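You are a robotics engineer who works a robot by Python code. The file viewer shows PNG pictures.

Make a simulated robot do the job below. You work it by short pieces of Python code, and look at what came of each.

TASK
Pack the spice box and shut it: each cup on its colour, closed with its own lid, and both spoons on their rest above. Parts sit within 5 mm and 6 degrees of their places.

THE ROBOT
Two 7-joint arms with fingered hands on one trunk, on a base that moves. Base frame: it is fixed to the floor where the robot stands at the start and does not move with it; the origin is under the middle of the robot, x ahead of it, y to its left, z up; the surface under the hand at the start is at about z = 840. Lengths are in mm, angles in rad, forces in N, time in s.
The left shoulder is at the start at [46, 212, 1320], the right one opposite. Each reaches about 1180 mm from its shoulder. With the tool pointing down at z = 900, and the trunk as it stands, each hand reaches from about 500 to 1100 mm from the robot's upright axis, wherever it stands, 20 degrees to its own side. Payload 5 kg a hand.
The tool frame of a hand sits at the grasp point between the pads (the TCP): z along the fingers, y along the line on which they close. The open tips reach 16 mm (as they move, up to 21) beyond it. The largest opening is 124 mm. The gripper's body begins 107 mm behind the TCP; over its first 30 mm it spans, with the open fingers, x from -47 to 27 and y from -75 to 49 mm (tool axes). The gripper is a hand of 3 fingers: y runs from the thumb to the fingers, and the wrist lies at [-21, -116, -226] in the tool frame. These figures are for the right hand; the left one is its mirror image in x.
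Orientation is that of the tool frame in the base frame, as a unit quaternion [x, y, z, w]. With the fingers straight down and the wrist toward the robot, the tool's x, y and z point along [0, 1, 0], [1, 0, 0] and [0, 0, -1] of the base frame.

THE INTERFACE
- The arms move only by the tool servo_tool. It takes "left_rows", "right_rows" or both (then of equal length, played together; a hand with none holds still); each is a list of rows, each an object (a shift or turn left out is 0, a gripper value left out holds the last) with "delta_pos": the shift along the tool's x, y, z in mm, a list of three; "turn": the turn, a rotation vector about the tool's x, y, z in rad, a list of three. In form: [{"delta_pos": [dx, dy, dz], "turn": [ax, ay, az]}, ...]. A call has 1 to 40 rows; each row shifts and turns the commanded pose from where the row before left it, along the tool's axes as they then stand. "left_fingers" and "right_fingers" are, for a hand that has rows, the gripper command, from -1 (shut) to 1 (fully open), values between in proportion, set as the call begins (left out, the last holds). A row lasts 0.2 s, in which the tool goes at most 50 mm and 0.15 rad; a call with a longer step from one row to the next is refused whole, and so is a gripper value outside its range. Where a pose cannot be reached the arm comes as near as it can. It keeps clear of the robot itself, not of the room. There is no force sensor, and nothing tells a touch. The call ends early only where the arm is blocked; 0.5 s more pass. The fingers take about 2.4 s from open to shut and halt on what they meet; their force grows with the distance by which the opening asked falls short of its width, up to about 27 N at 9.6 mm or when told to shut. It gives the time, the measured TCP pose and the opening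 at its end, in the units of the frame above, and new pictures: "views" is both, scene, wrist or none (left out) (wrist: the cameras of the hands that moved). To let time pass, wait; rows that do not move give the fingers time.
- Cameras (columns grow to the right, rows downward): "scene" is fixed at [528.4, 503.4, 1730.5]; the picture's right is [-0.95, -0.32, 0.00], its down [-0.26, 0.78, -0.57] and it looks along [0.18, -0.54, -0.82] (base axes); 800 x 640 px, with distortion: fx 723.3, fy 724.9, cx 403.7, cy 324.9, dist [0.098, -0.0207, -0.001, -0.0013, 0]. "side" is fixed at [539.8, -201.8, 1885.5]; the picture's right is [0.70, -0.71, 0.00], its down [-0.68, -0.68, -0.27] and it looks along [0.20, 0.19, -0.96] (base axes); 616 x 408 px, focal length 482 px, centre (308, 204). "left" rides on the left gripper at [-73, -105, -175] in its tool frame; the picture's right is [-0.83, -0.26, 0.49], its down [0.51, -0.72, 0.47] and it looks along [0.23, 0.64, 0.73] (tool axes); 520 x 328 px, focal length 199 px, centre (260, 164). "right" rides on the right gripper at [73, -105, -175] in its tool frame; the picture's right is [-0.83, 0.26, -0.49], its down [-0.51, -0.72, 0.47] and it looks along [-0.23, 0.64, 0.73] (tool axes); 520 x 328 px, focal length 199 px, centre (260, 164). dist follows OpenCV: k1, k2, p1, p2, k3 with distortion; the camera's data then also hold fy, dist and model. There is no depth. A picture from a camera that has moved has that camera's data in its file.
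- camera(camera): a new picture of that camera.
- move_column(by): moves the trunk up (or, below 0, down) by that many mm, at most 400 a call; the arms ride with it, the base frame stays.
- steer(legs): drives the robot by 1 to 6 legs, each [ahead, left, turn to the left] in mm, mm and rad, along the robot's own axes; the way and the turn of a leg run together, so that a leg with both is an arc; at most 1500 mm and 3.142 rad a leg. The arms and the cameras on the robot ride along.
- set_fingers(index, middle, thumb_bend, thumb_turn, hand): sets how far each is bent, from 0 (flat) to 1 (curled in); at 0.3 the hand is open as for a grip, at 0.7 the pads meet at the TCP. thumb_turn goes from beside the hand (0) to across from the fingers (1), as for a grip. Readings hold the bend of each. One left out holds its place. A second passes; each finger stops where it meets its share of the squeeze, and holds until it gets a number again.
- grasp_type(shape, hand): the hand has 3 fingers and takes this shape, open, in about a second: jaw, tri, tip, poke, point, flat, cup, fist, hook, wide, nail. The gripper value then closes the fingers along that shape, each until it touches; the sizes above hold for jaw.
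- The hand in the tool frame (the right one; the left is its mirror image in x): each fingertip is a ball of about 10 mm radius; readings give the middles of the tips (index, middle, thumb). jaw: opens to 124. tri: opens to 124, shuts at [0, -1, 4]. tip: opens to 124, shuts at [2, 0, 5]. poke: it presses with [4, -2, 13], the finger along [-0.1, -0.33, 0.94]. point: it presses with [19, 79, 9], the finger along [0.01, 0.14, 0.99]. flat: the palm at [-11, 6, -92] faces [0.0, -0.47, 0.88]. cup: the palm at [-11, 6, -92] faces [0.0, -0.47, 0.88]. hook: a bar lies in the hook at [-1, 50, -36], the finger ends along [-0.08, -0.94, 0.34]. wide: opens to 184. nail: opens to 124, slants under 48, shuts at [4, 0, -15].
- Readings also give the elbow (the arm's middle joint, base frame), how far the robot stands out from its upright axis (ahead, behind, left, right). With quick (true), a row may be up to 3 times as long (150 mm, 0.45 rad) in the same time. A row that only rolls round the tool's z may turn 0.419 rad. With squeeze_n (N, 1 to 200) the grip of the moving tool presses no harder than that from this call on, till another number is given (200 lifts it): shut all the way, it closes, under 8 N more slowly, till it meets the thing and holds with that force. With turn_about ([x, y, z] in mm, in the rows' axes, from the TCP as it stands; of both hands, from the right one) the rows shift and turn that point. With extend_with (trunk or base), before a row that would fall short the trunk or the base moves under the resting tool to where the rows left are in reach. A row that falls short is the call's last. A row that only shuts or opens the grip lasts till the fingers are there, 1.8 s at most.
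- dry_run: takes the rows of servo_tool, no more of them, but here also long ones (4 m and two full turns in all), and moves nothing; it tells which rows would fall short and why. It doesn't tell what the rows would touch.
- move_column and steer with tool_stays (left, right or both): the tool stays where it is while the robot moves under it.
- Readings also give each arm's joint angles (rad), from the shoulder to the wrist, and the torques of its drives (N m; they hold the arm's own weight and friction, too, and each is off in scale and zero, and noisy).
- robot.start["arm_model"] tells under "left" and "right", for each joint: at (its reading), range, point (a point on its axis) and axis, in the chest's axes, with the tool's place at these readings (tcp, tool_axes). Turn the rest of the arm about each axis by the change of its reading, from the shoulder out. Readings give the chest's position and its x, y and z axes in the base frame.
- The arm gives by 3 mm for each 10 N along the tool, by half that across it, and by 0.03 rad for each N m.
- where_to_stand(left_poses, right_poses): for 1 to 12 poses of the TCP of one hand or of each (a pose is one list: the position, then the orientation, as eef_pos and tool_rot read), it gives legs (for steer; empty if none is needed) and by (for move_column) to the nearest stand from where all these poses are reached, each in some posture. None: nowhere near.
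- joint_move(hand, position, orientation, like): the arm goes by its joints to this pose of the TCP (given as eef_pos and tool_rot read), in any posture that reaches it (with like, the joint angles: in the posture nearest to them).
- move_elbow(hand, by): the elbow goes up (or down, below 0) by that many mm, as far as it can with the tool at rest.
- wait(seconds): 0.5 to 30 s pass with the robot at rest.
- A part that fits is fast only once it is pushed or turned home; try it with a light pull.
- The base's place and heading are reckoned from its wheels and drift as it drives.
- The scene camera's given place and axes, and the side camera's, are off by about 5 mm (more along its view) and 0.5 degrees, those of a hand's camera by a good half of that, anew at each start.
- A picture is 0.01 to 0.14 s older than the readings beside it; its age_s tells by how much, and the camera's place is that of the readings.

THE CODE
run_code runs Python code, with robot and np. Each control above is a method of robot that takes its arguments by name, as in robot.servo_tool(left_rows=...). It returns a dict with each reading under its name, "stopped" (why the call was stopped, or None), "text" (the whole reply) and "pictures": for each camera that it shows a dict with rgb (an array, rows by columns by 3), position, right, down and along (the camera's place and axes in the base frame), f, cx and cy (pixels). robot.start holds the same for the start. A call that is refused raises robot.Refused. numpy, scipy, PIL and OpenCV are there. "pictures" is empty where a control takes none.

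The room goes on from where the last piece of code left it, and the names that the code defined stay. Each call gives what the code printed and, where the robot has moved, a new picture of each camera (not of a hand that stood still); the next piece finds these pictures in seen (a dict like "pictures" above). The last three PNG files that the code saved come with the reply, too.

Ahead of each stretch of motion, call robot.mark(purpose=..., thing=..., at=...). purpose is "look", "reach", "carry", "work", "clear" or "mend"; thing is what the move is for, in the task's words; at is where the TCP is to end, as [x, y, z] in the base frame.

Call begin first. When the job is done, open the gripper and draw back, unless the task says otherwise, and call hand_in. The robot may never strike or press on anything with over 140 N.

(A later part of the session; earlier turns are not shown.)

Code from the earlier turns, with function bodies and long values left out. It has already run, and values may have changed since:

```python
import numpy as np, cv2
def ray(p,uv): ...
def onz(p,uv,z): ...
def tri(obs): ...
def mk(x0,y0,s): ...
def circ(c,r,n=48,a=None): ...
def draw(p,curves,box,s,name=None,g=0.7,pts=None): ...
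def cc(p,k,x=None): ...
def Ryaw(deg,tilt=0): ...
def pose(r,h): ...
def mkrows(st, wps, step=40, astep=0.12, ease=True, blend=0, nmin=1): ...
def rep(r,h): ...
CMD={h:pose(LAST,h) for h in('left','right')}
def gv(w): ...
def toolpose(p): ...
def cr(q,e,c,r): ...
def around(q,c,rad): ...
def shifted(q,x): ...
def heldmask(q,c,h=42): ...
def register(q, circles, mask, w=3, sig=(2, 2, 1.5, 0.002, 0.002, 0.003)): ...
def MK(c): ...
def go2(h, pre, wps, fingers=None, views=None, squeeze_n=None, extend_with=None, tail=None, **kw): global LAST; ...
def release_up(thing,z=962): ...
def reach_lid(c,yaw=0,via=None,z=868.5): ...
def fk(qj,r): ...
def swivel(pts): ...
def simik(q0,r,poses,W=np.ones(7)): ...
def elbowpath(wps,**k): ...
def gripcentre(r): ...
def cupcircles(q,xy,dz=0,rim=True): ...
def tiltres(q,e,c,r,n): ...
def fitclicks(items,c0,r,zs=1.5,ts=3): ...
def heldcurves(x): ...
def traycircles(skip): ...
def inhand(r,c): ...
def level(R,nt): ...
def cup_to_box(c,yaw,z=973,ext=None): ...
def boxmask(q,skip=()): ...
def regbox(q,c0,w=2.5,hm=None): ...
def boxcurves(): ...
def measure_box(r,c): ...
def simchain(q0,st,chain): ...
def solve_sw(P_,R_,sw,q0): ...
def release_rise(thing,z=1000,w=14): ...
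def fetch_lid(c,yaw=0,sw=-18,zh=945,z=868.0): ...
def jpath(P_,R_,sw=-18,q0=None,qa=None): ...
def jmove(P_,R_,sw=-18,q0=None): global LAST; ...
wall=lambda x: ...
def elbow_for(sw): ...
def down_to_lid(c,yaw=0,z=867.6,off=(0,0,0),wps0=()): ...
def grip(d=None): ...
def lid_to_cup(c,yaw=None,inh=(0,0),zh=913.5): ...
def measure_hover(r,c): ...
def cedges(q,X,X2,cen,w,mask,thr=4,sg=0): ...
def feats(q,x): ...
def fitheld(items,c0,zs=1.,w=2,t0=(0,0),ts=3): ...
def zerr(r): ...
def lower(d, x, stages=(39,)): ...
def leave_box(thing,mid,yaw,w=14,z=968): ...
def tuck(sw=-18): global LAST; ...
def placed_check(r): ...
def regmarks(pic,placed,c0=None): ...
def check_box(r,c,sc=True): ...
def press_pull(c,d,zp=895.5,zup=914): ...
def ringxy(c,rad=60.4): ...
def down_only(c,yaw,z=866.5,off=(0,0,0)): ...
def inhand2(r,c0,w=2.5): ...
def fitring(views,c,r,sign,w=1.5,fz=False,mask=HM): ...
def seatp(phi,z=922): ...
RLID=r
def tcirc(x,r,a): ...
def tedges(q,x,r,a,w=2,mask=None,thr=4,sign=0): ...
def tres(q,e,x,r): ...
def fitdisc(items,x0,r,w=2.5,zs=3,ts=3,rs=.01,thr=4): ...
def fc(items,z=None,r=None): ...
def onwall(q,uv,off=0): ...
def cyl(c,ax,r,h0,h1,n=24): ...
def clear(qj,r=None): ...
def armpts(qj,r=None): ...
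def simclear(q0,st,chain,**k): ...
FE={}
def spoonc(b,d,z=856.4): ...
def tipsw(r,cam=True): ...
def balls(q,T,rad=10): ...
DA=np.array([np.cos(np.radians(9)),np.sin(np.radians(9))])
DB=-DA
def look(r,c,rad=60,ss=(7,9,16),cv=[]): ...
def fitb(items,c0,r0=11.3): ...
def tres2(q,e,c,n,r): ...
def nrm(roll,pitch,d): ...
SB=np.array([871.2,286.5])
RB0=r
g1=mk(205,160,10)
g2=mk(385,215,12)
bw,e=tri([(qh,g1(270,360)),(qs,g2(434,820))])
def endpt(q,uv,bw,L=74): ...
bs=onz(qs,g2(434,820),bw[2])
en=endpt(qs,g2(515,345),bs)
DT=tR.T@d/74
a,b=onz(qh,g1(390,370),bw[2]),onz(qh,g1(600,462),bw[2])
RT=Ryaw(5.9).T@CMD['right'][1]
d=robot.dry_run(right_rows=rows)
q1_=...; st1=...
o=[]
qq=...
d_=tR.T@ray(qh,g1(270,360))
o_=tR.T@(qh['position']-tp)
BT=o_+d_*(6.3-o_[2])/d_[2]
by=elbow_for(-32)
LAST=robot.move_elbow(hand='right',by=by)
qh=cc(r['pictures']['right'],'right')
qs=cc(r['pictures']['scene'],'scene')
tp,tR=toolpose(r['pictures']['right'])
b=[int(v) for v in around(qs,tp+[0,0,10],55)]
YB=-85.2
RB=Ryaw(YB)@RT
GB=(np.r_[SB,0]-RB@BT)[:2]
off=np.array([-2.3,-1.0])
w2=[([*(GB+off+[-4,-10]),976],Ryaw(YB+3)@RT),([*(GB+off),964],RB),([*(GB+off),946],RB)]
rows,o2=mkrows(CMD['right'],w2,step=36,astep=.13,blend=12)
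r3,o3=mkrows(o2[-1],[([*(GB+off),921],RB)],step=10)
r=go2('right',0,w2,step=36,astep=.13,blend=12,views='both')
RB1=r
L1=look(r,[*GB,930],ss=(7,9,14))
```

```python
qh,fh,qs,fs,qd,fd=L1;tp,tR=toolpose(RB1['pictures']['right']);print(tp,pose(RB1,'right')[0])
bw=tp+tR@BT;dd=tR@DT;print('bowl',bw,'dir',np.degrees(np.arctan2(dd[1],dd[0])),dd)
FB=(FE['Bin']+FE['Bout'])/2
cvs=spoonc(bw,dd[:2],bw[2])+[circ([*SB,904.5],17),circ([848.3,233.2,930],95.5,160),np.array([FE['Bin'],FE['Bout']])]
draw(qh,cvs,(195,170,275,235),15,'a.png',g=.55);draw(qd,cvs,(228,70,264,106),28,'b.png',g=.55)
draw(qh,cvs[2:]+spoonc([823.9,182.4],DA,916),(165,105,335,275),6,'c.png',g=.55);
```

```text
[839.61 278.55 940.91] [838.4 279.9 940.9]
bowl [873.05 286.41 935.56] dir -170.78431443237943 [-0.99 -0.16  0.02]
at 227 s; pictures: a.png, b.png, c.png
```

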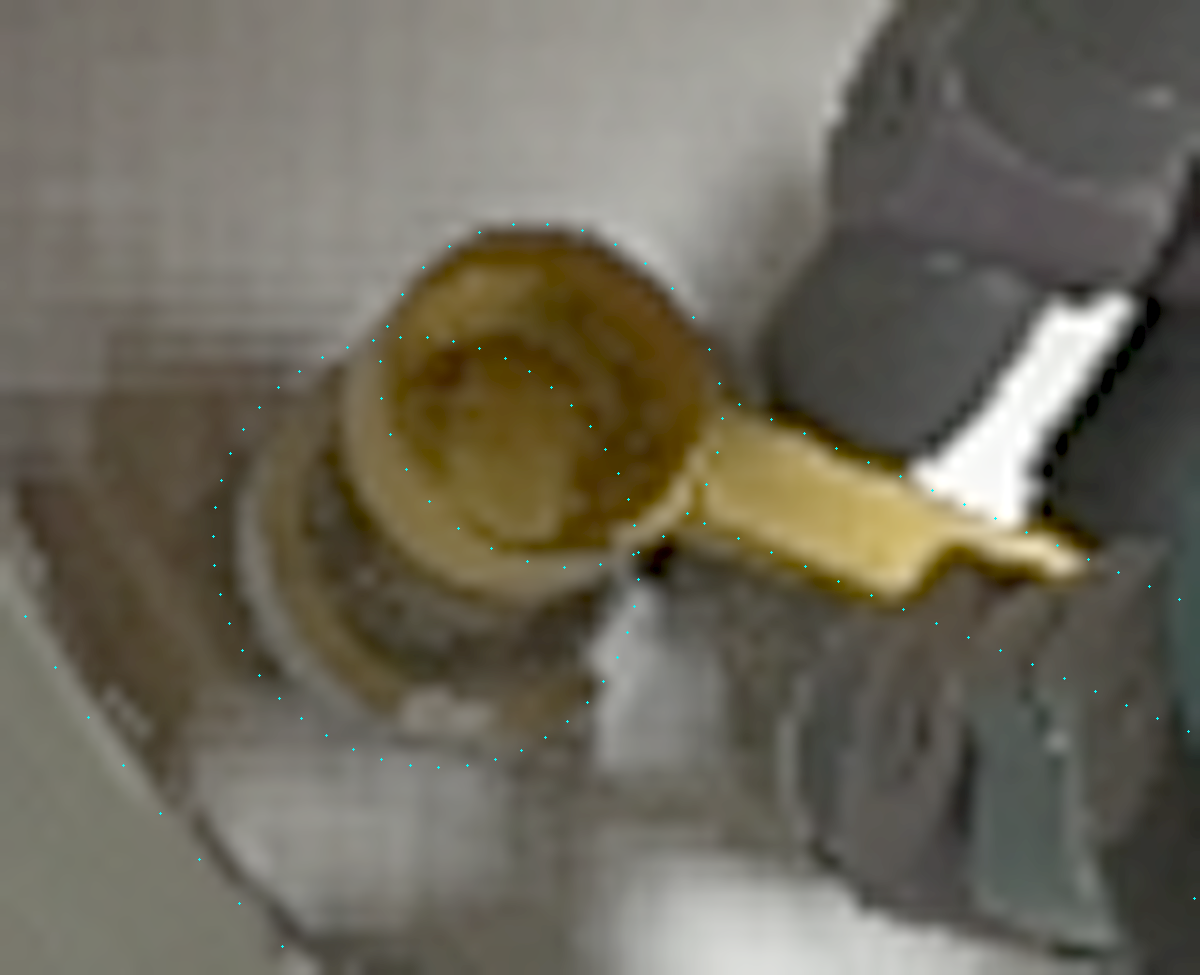

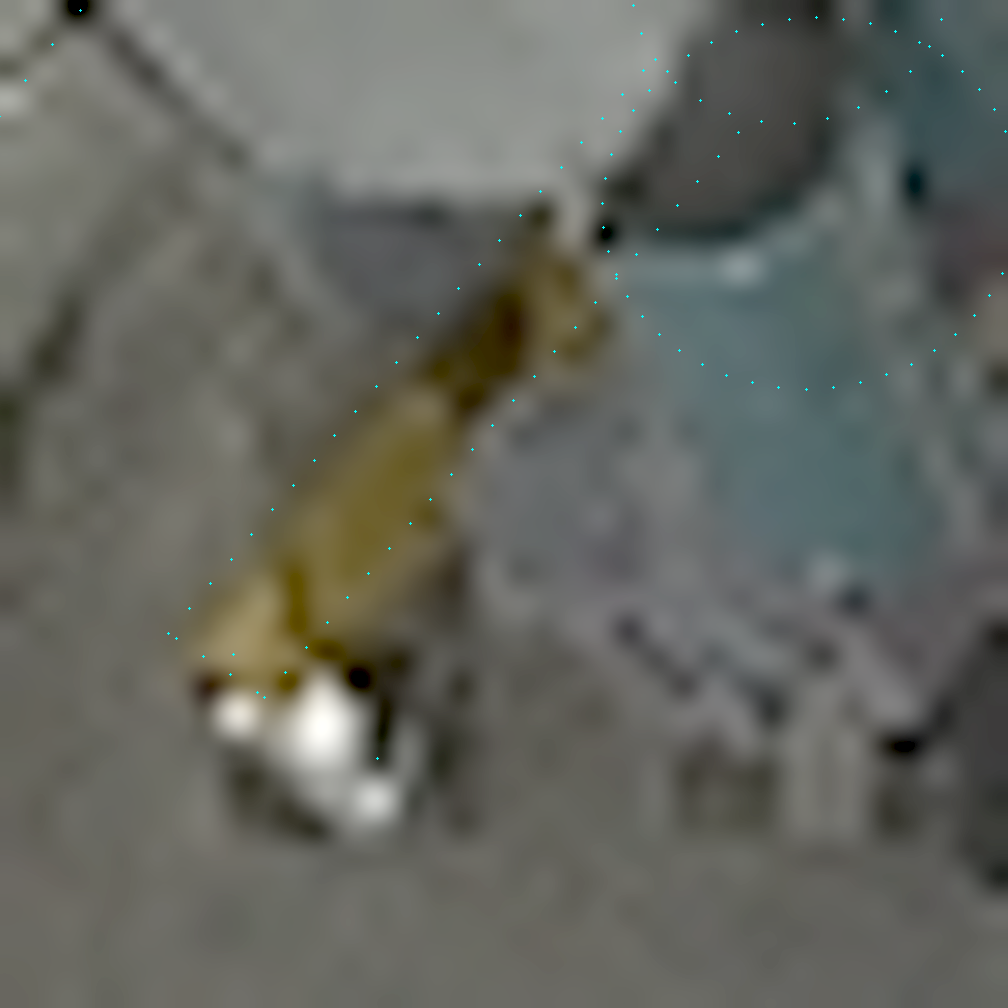

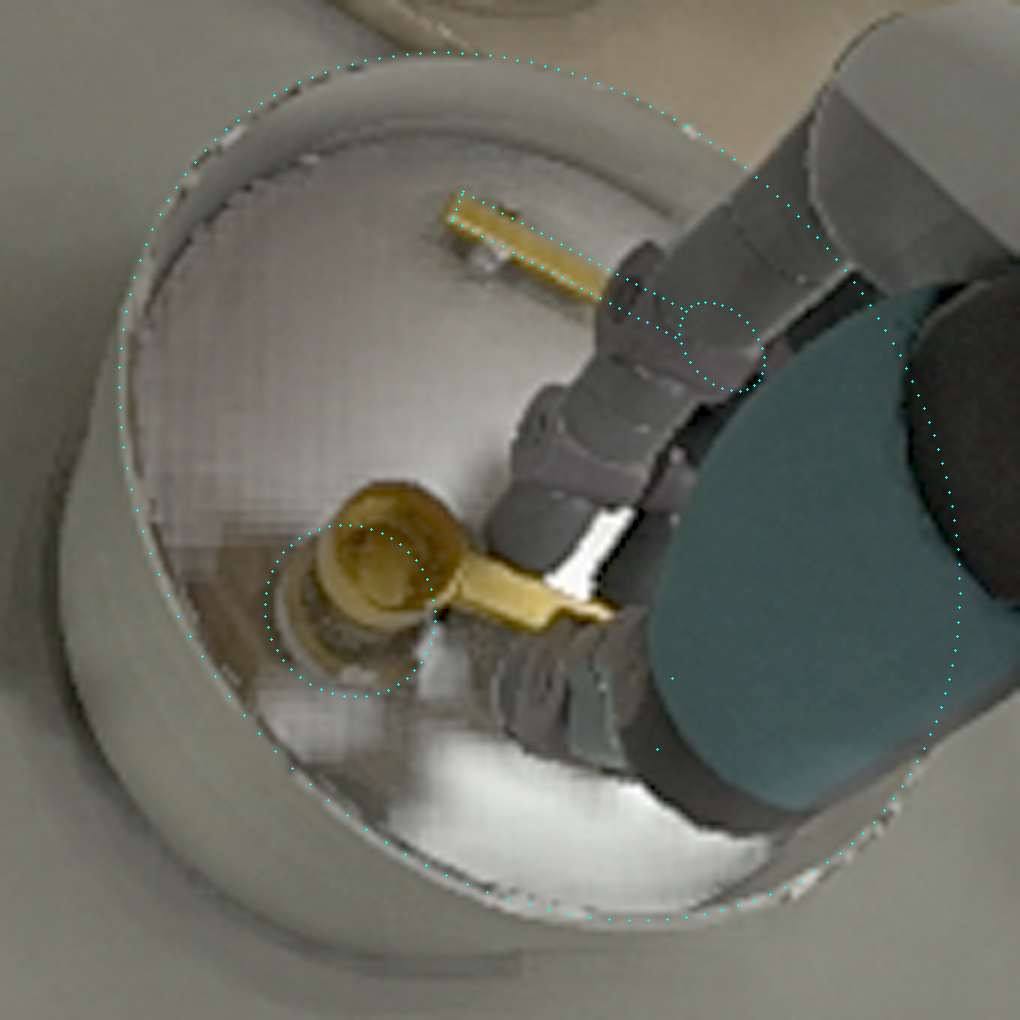

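```python
p,R=CMD['right']
r=go2('right',0,[(p+[-2.4,0.6,-12.5],R)],step=7,views='both');RB2=r
qh=cc(r['pictures']['right'],'right');qd=cc(robot.camera(camera='side')['pictures']['side'],'side');tp,tR=toolpose(r['pictures']['right'])
bw=tp+tR@BT;dd=tR@DT;print('bowl',bw,'dir',np.degrees(np.arctan2(dd[1],dd[0])),dd)
cvs=spoonc(bw,dd[:2],bw[2])+[circ([*SB,904.5],16.4),circ([848.3,233.2,930],95.5,160),np.array([FE['Bin'],FE['Bout']])]
draw(qh,cvs,(195,170,275,235),13,'a.png',g=.55);draw(qd,spoonc(SB,DB,bw[2])+cvs[-1:],(228,70,264,106),26,'b.png',g=.55)
draw(qh,cvs[2:]+spoonc([823.9,182.4],DA,916),(165,95,345,275),5,'c.png',g=.55);
```

```text
right t 227.6 pos [834.1 280.1 930.7] err [ 1.01  1.9  -2.8 ] rot err deg [-0.62 -0.25  0.1 ] w 5.2 stopped None
  tips [[12.0, 9.6, 5.2], [-12.5, 12.7, 4.7], [-0.2, -16.3, 4.6]] elbow [498.3, 68.0, 1223.3] q [1.693, -0.206, -1.585, 0.681, 0.97, -1.871, 2.354] tau [45.32, -0.56, 6.57, 0.74, -1.16, -0.54, 0.19]
  cam-tool [834.51 278.85 930.44]
bowl [867.94 286.7  925.05] dir -170.7630301917169 [-0.99 -0.16  0.02]
at 228 s; pictures: scene, right, side, a.png, b.png, c.png
```

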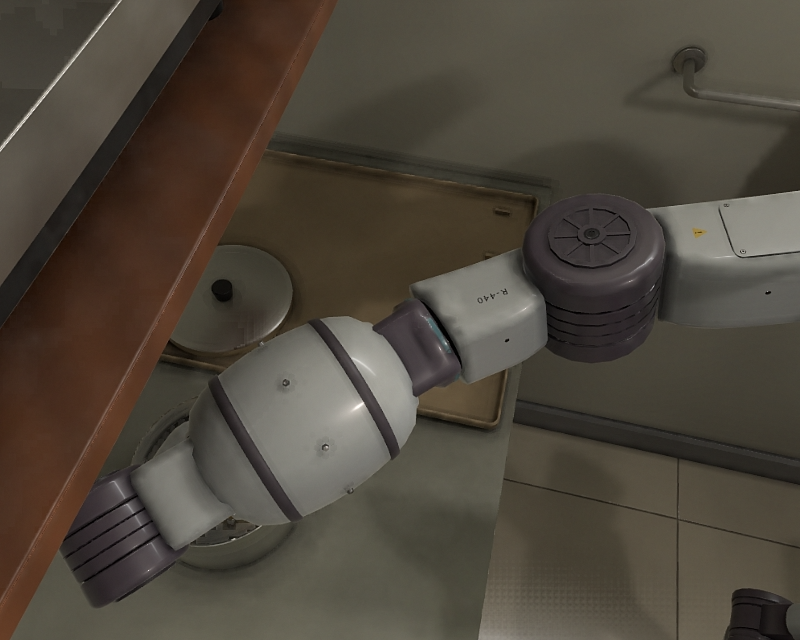

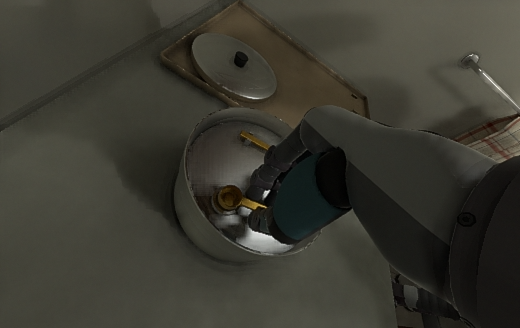

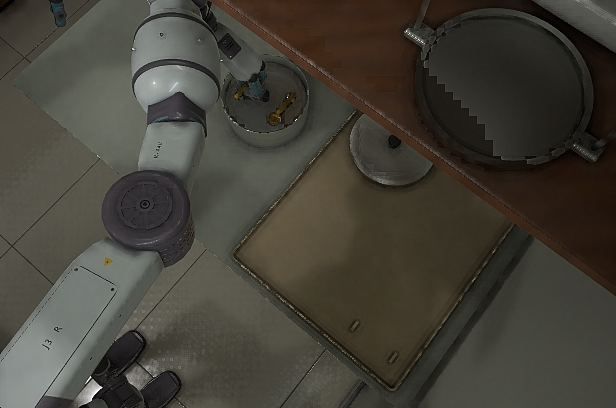

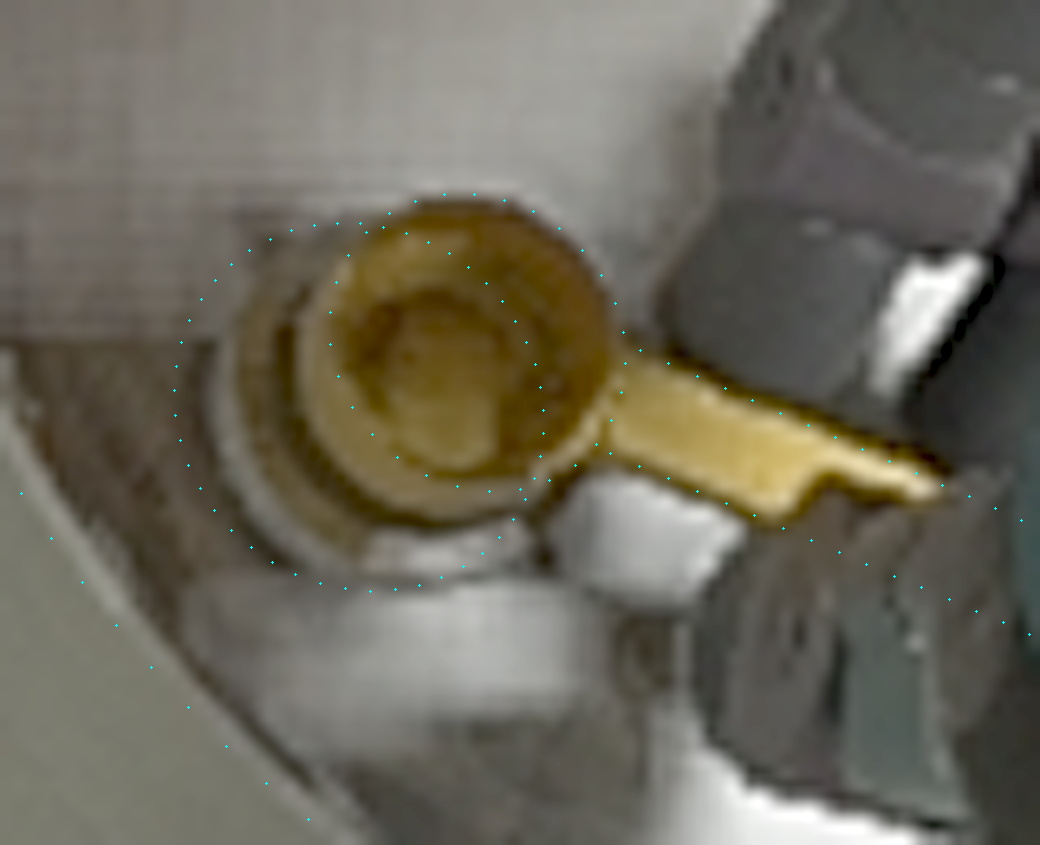

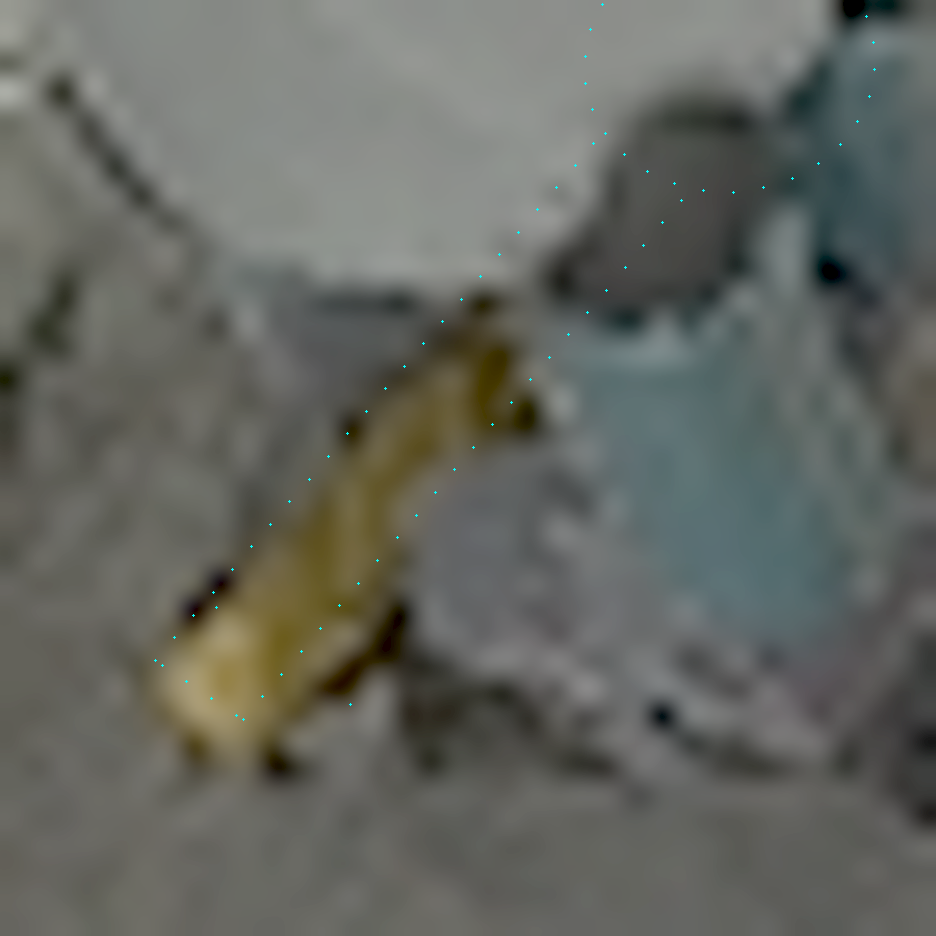

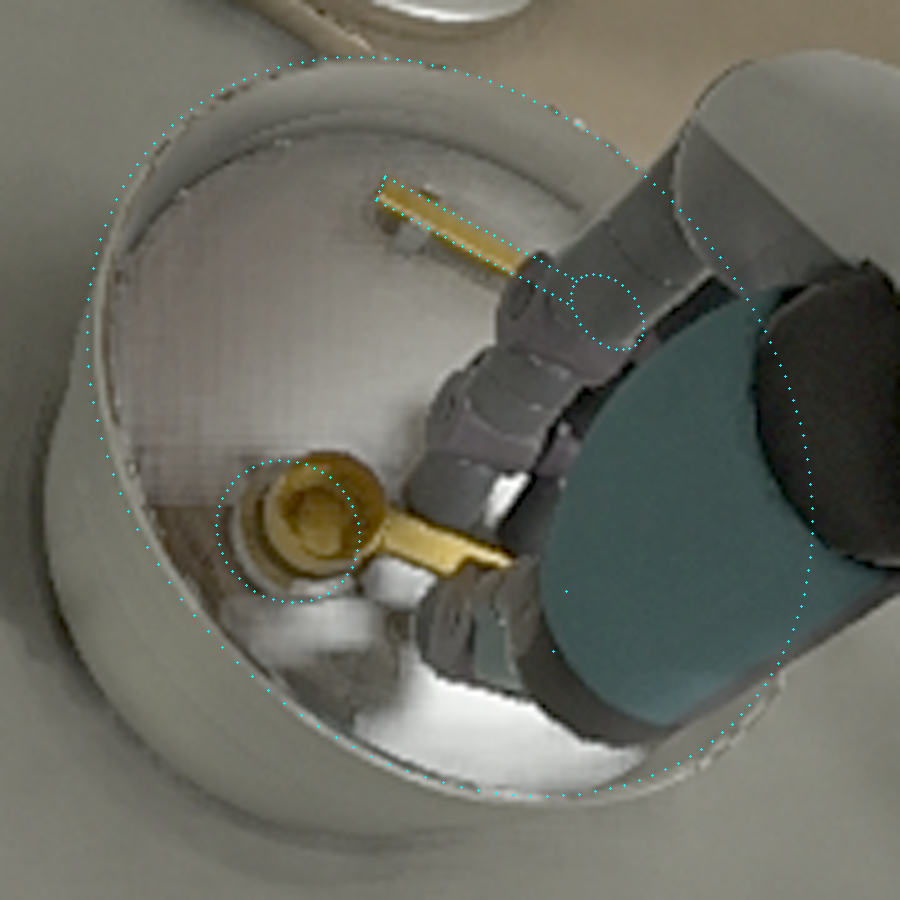

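```python
p,R=CMD['right']
r=go2('right',0,[(p+[1.1,-0.1,-8.8],R)],step=3.5,views='both');RB3=r
qh=cc(r['pictures']['right'],'right');qd=cc(robot.camera(camera='side')['pictures']['side'],'side');tp,tR=toolpose(r['pictures']['right'])
bw=tp+tR@BT;dd=tR@DT;print('bowl',bw)
cvs=spoonc(bw,dd[:2],bw[2])+[np.array([FE['Bin'],FE['Bout']])]
draw(qh,cvs,(195,170,275,235),13,'a.png',g=.55);draw(qd,spoonc(SB,DB,916)+cvs[-1:],(228,70,264,106),26,'b.png',g=.55);
```

```text
right t 228.7 pos [836.8 278.8 922.5] err [ 2.61  0.7  -2.2 ] rot err deg [-0.5  -0.25 -0.01] w 5.1 stopped None
  tips [[12.8, 9.1, 5.1], [-11.9, 10.4, 4.9], [-0.8, -15.4, 2.3]] elbow [494.7, 75.8, 1217.9] q [1.684, -0.218, -1.587, 0.653, 0.963, -1.857, 2.342] tau [41.63, -0.8, 6.38, -0.01, -0.68, -0.25, 0.18]
  cam-tool [836.61 278.31 922.46]
bowl [870.04 286.16 917.05]
at 229 s; pictures: scene, right, side, a.png, b.png
```

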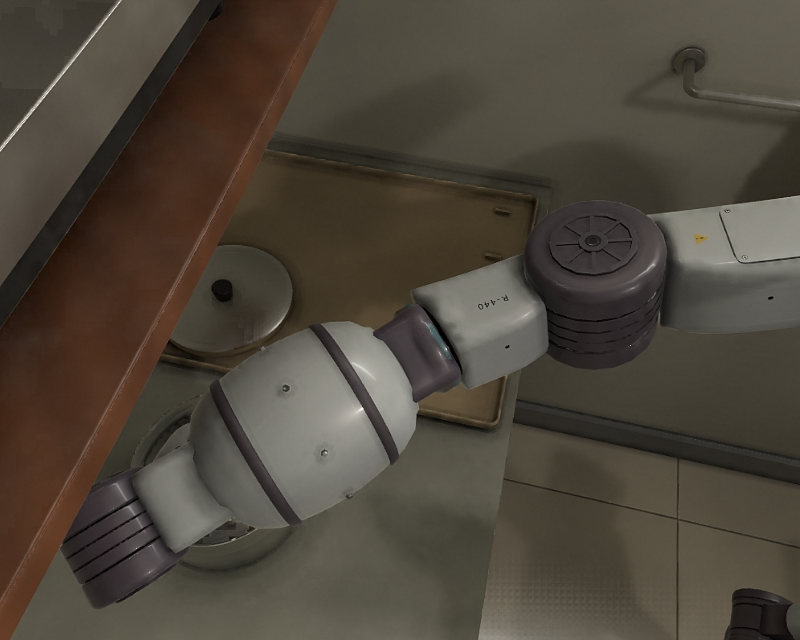

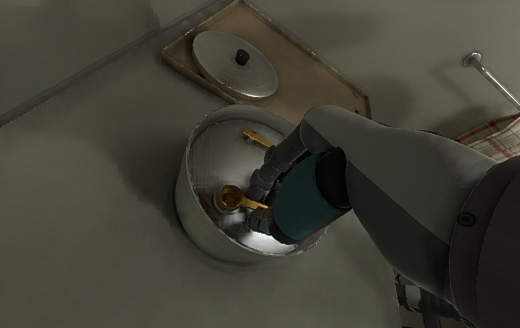

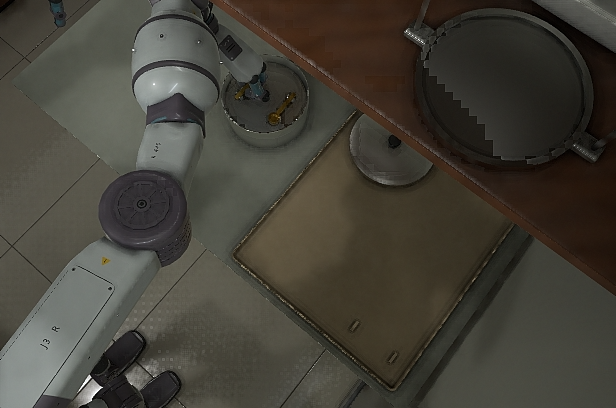

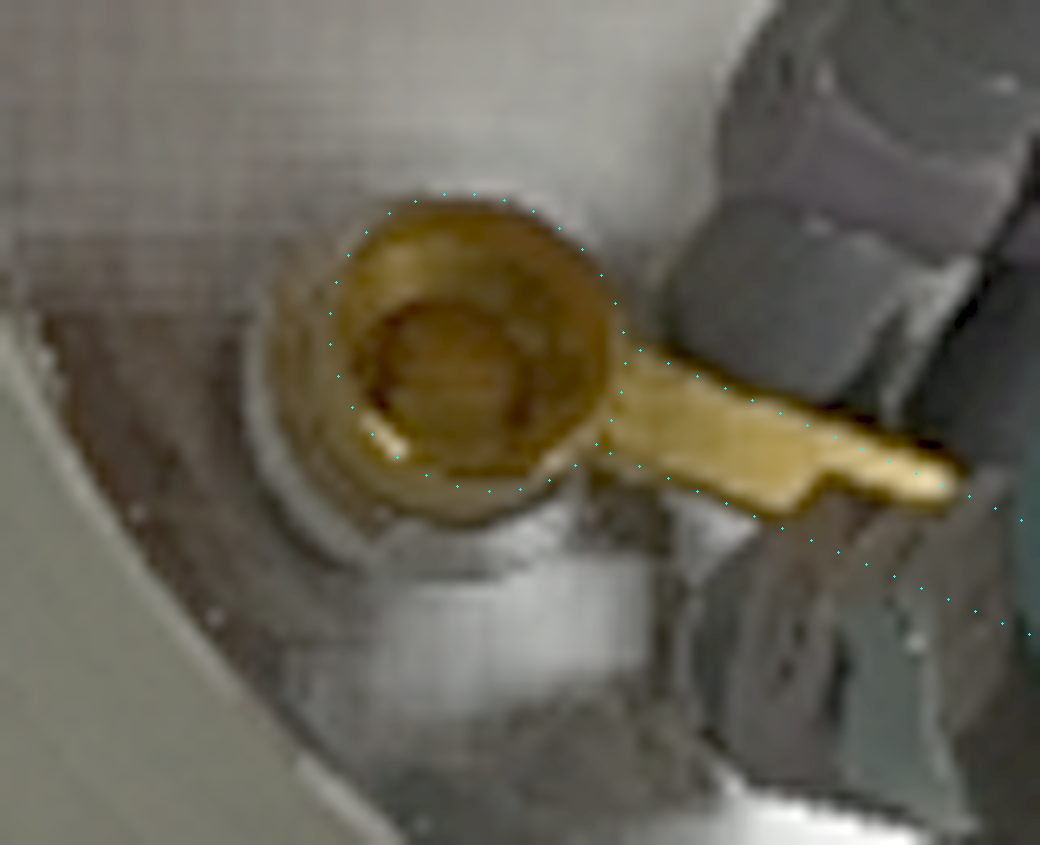

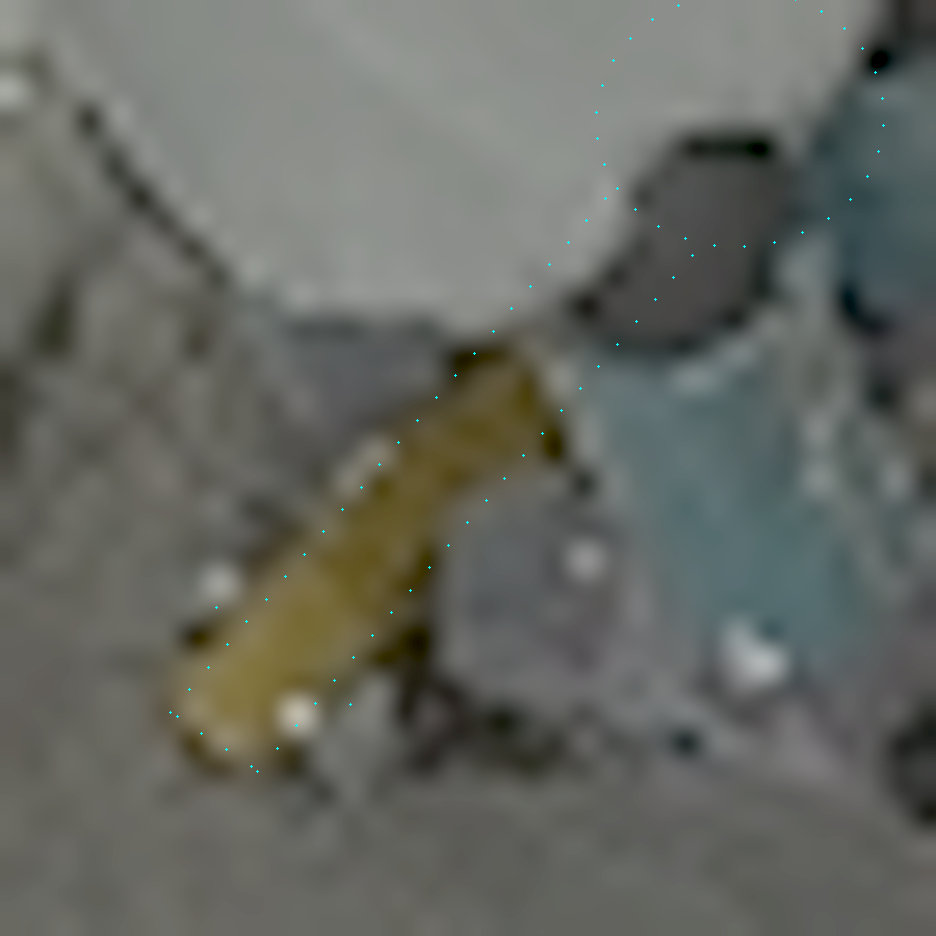

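```python
LC=np.array([990.5,-36,855.])
q=cc(RLID['pictures']['right'],'right');draw(q,[circ(LC,100,90),circ(LC+[0,0,23.5],13.5)],(70,130,250,300),6,'a.png',g=.55)
q=cc(RB0['pictures']['right'],'right');draw(q,[circ(LC,100,60),circ(LC+[0,0,23.5],13.5,20),circ([*LC[:2],843.5],100,60)],(195,35,300,128),11,'b.png',g=.55)
q=cc(RB0['pictures']['scene'],'scene');draw(q,[circ(LC,100,60),circ(LC+[0,0,23.5],13.5,20),circ([*LC[:2],843.5],100,60)],(160,235,305,370),8,'c.png',g=.55)
p,R=CMD['right']
for yw in(-30,-15):
    simclear(LAST['right_joint angles'],CMD['right'],[('lid',[([p[0],p[1],975],R),([900,130,975],Ryaw(-45)),([990,-36,925],Ryaw(yw)),([990,-36,878],Ryaw(yw))])])
```

```text
lid rail (154, 'elbow') wall (187, 'elbow') swivel -95 q [ 1.69  0.34 -1.68  0.88  0.88 -1.07  1.33] elbow [ 499. -192. 1220.]
  lid rail (131, 'elbow') wall (163, 'elbow') swivel -95 q [ 1.69  0.4  -1.68  0.93  0.94 -0.92  1.08] elbow [ 491. -218. 1220.]
at 229 s; pictures: a.png, b.png, c.png
```

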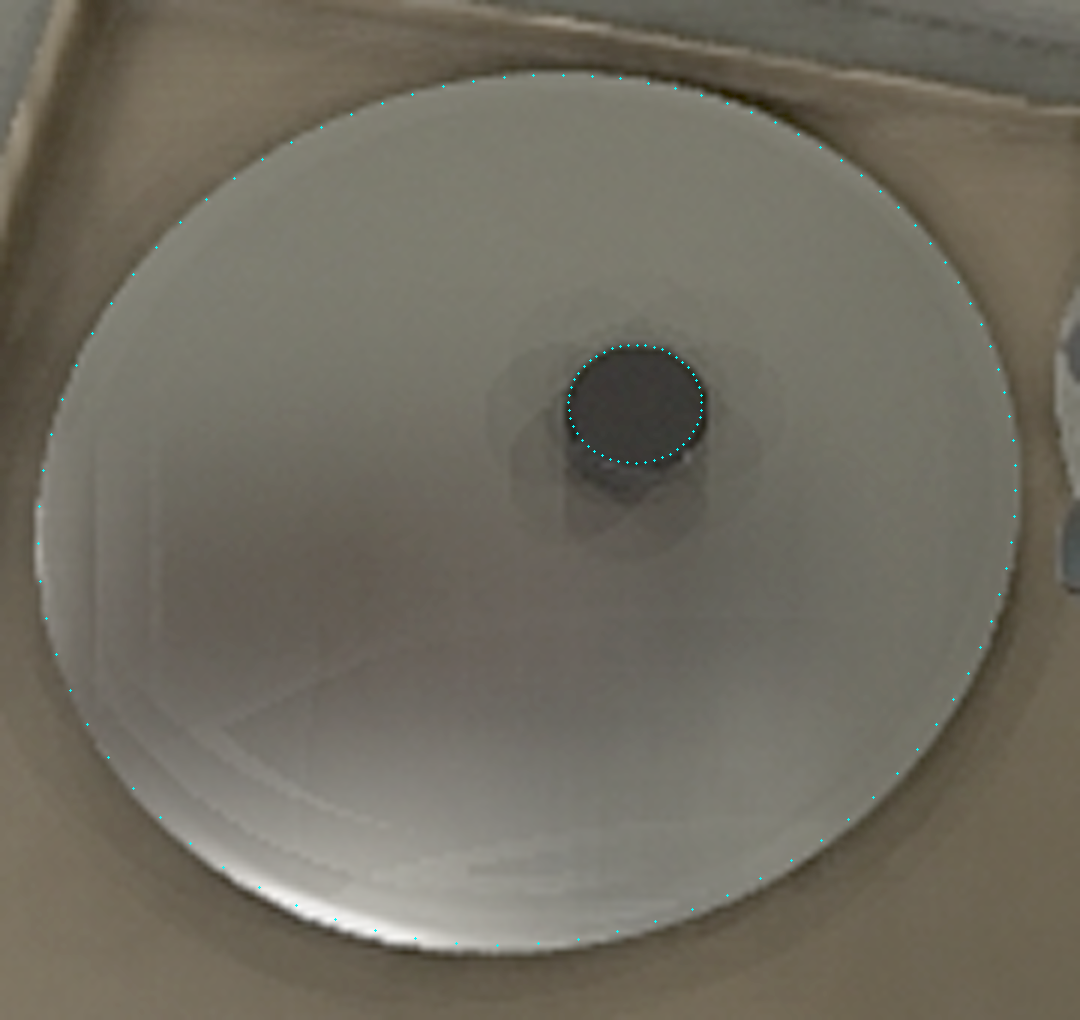

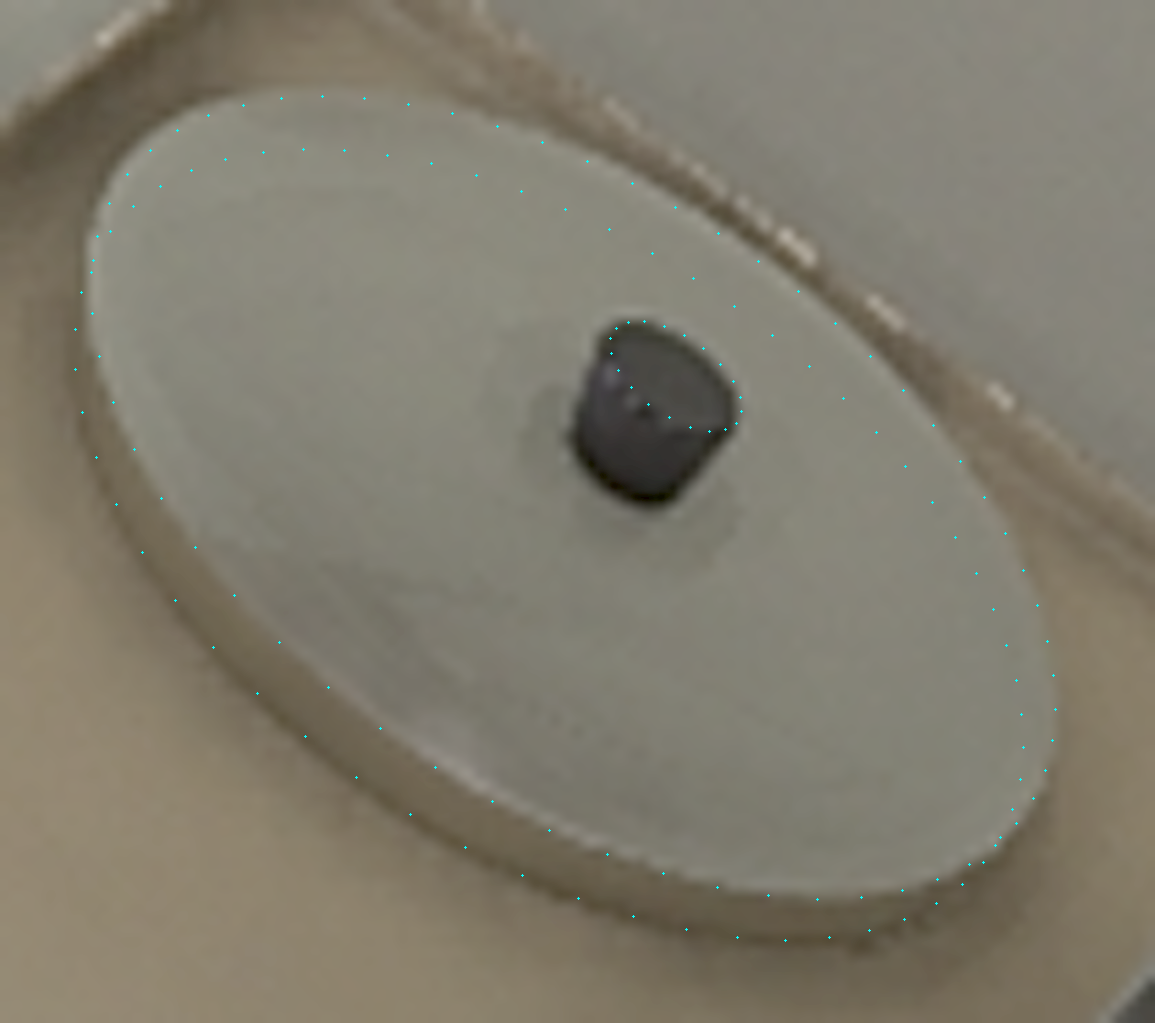

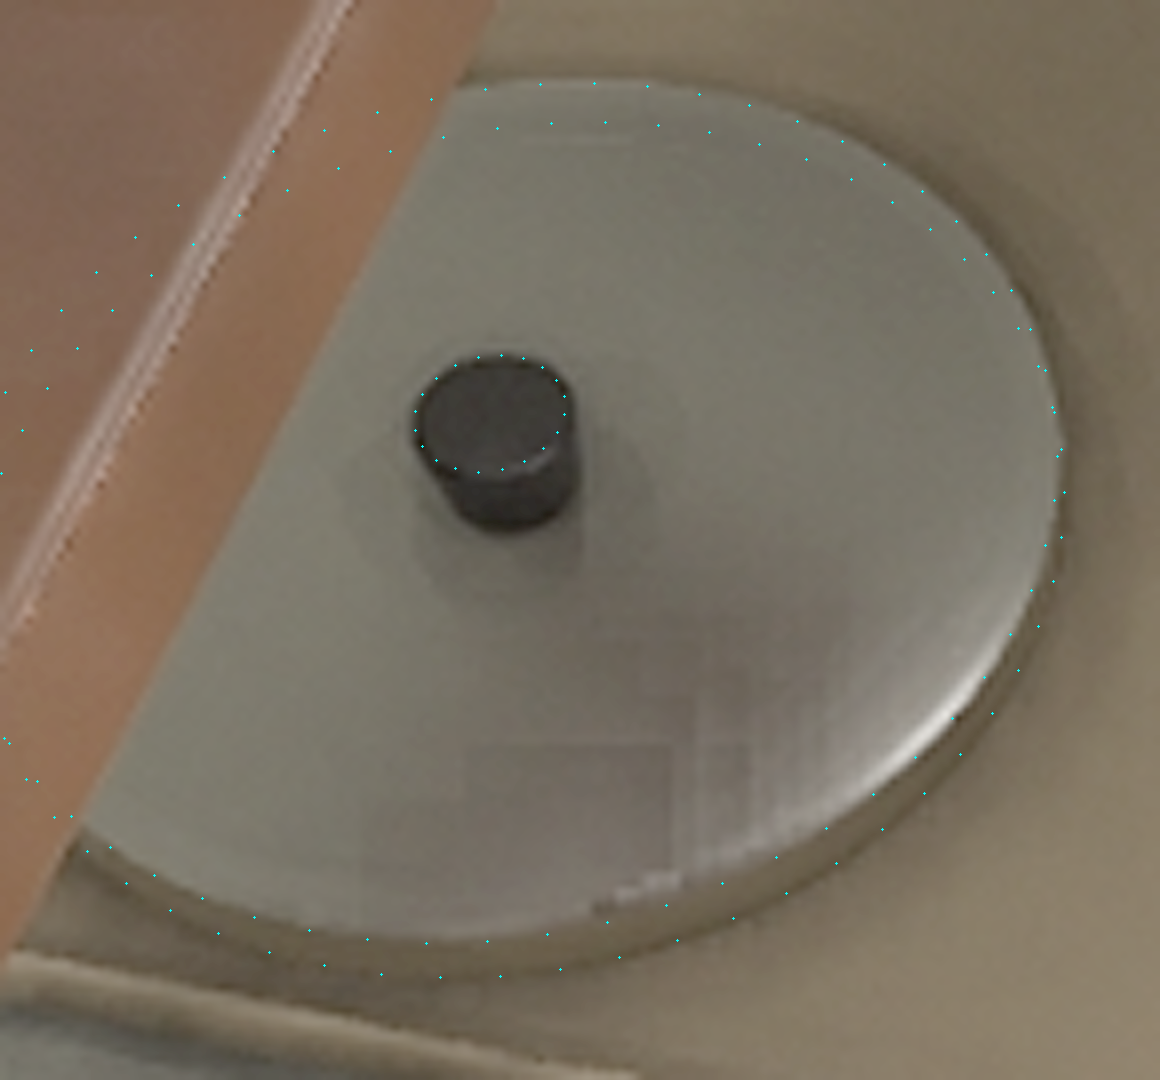

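```python
p,R=CMD['right'];M=[915,95,972]
robot.mark(purpose='clear',thing='second spoon',at=M)
r=go2('right',3,[([p[0],p[1],p[2]+16],R)],step=8,ease=False,fingers=gv(19),tail=[([([p[0],p[1],978],R),(M,Ryaw(-30))],dict(step=36,blend=22))],views='both');RM3=r
if r['stopped']: CMD['right']=pose(r,'right')
print(swivel(fk(r['right_joint angles'],r)[2]),clear(r['right_joint angles'],r))
qh=cc(r['pictures']['right'],'right');qs=cc(r['pictures']['scene'],'scene');qd=cc(robot.camera(camera='side')['pictures']['side'],'side')
draw(qs,[],(125,385,310,560),6,'a.png',g=.55);draw(qd,[],(218,49,312,146),11,'b.png',g=.55);b=[int(v) for v in around(qh,[848,233,925],100)];print(b);draw(qh,[],b,5,'c.png',g=.55);
```

```text
right t 233.3 pos [915.7  96.2 967.8] err [ 0.7  1.2 -4.2] rot err deg [-0.41  0.03  0.26] w 20.1 stopped None
  tips [[12.1, 18.6, 5.2], [-13.2, 19.3, 3.2], [-0.6, -21.2, 2.9]] elbow [510.3, -181.7, 1274.9] q [1.81, 0.323, -1.705, 1.225, 0.883, -1.346, 1.564] tau [45.72, 2.09, 12.65, -1.88, -1.25, 0.33, 0.21]
  cam-tool [916.51  96.91 967.73]
-95.08879542677967 {'wrist': (591, 490), 'neck': (541, 454), 'bulge': (385, 335), 'fore': (259, 233), 'elbow': (193, 203), 'upper': (212, 224), 'hand': (594, 477)}
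[-342, 179, 234, 733]
at 233 s; pictures: scene, right, side, a.png, b.png, c.png
```

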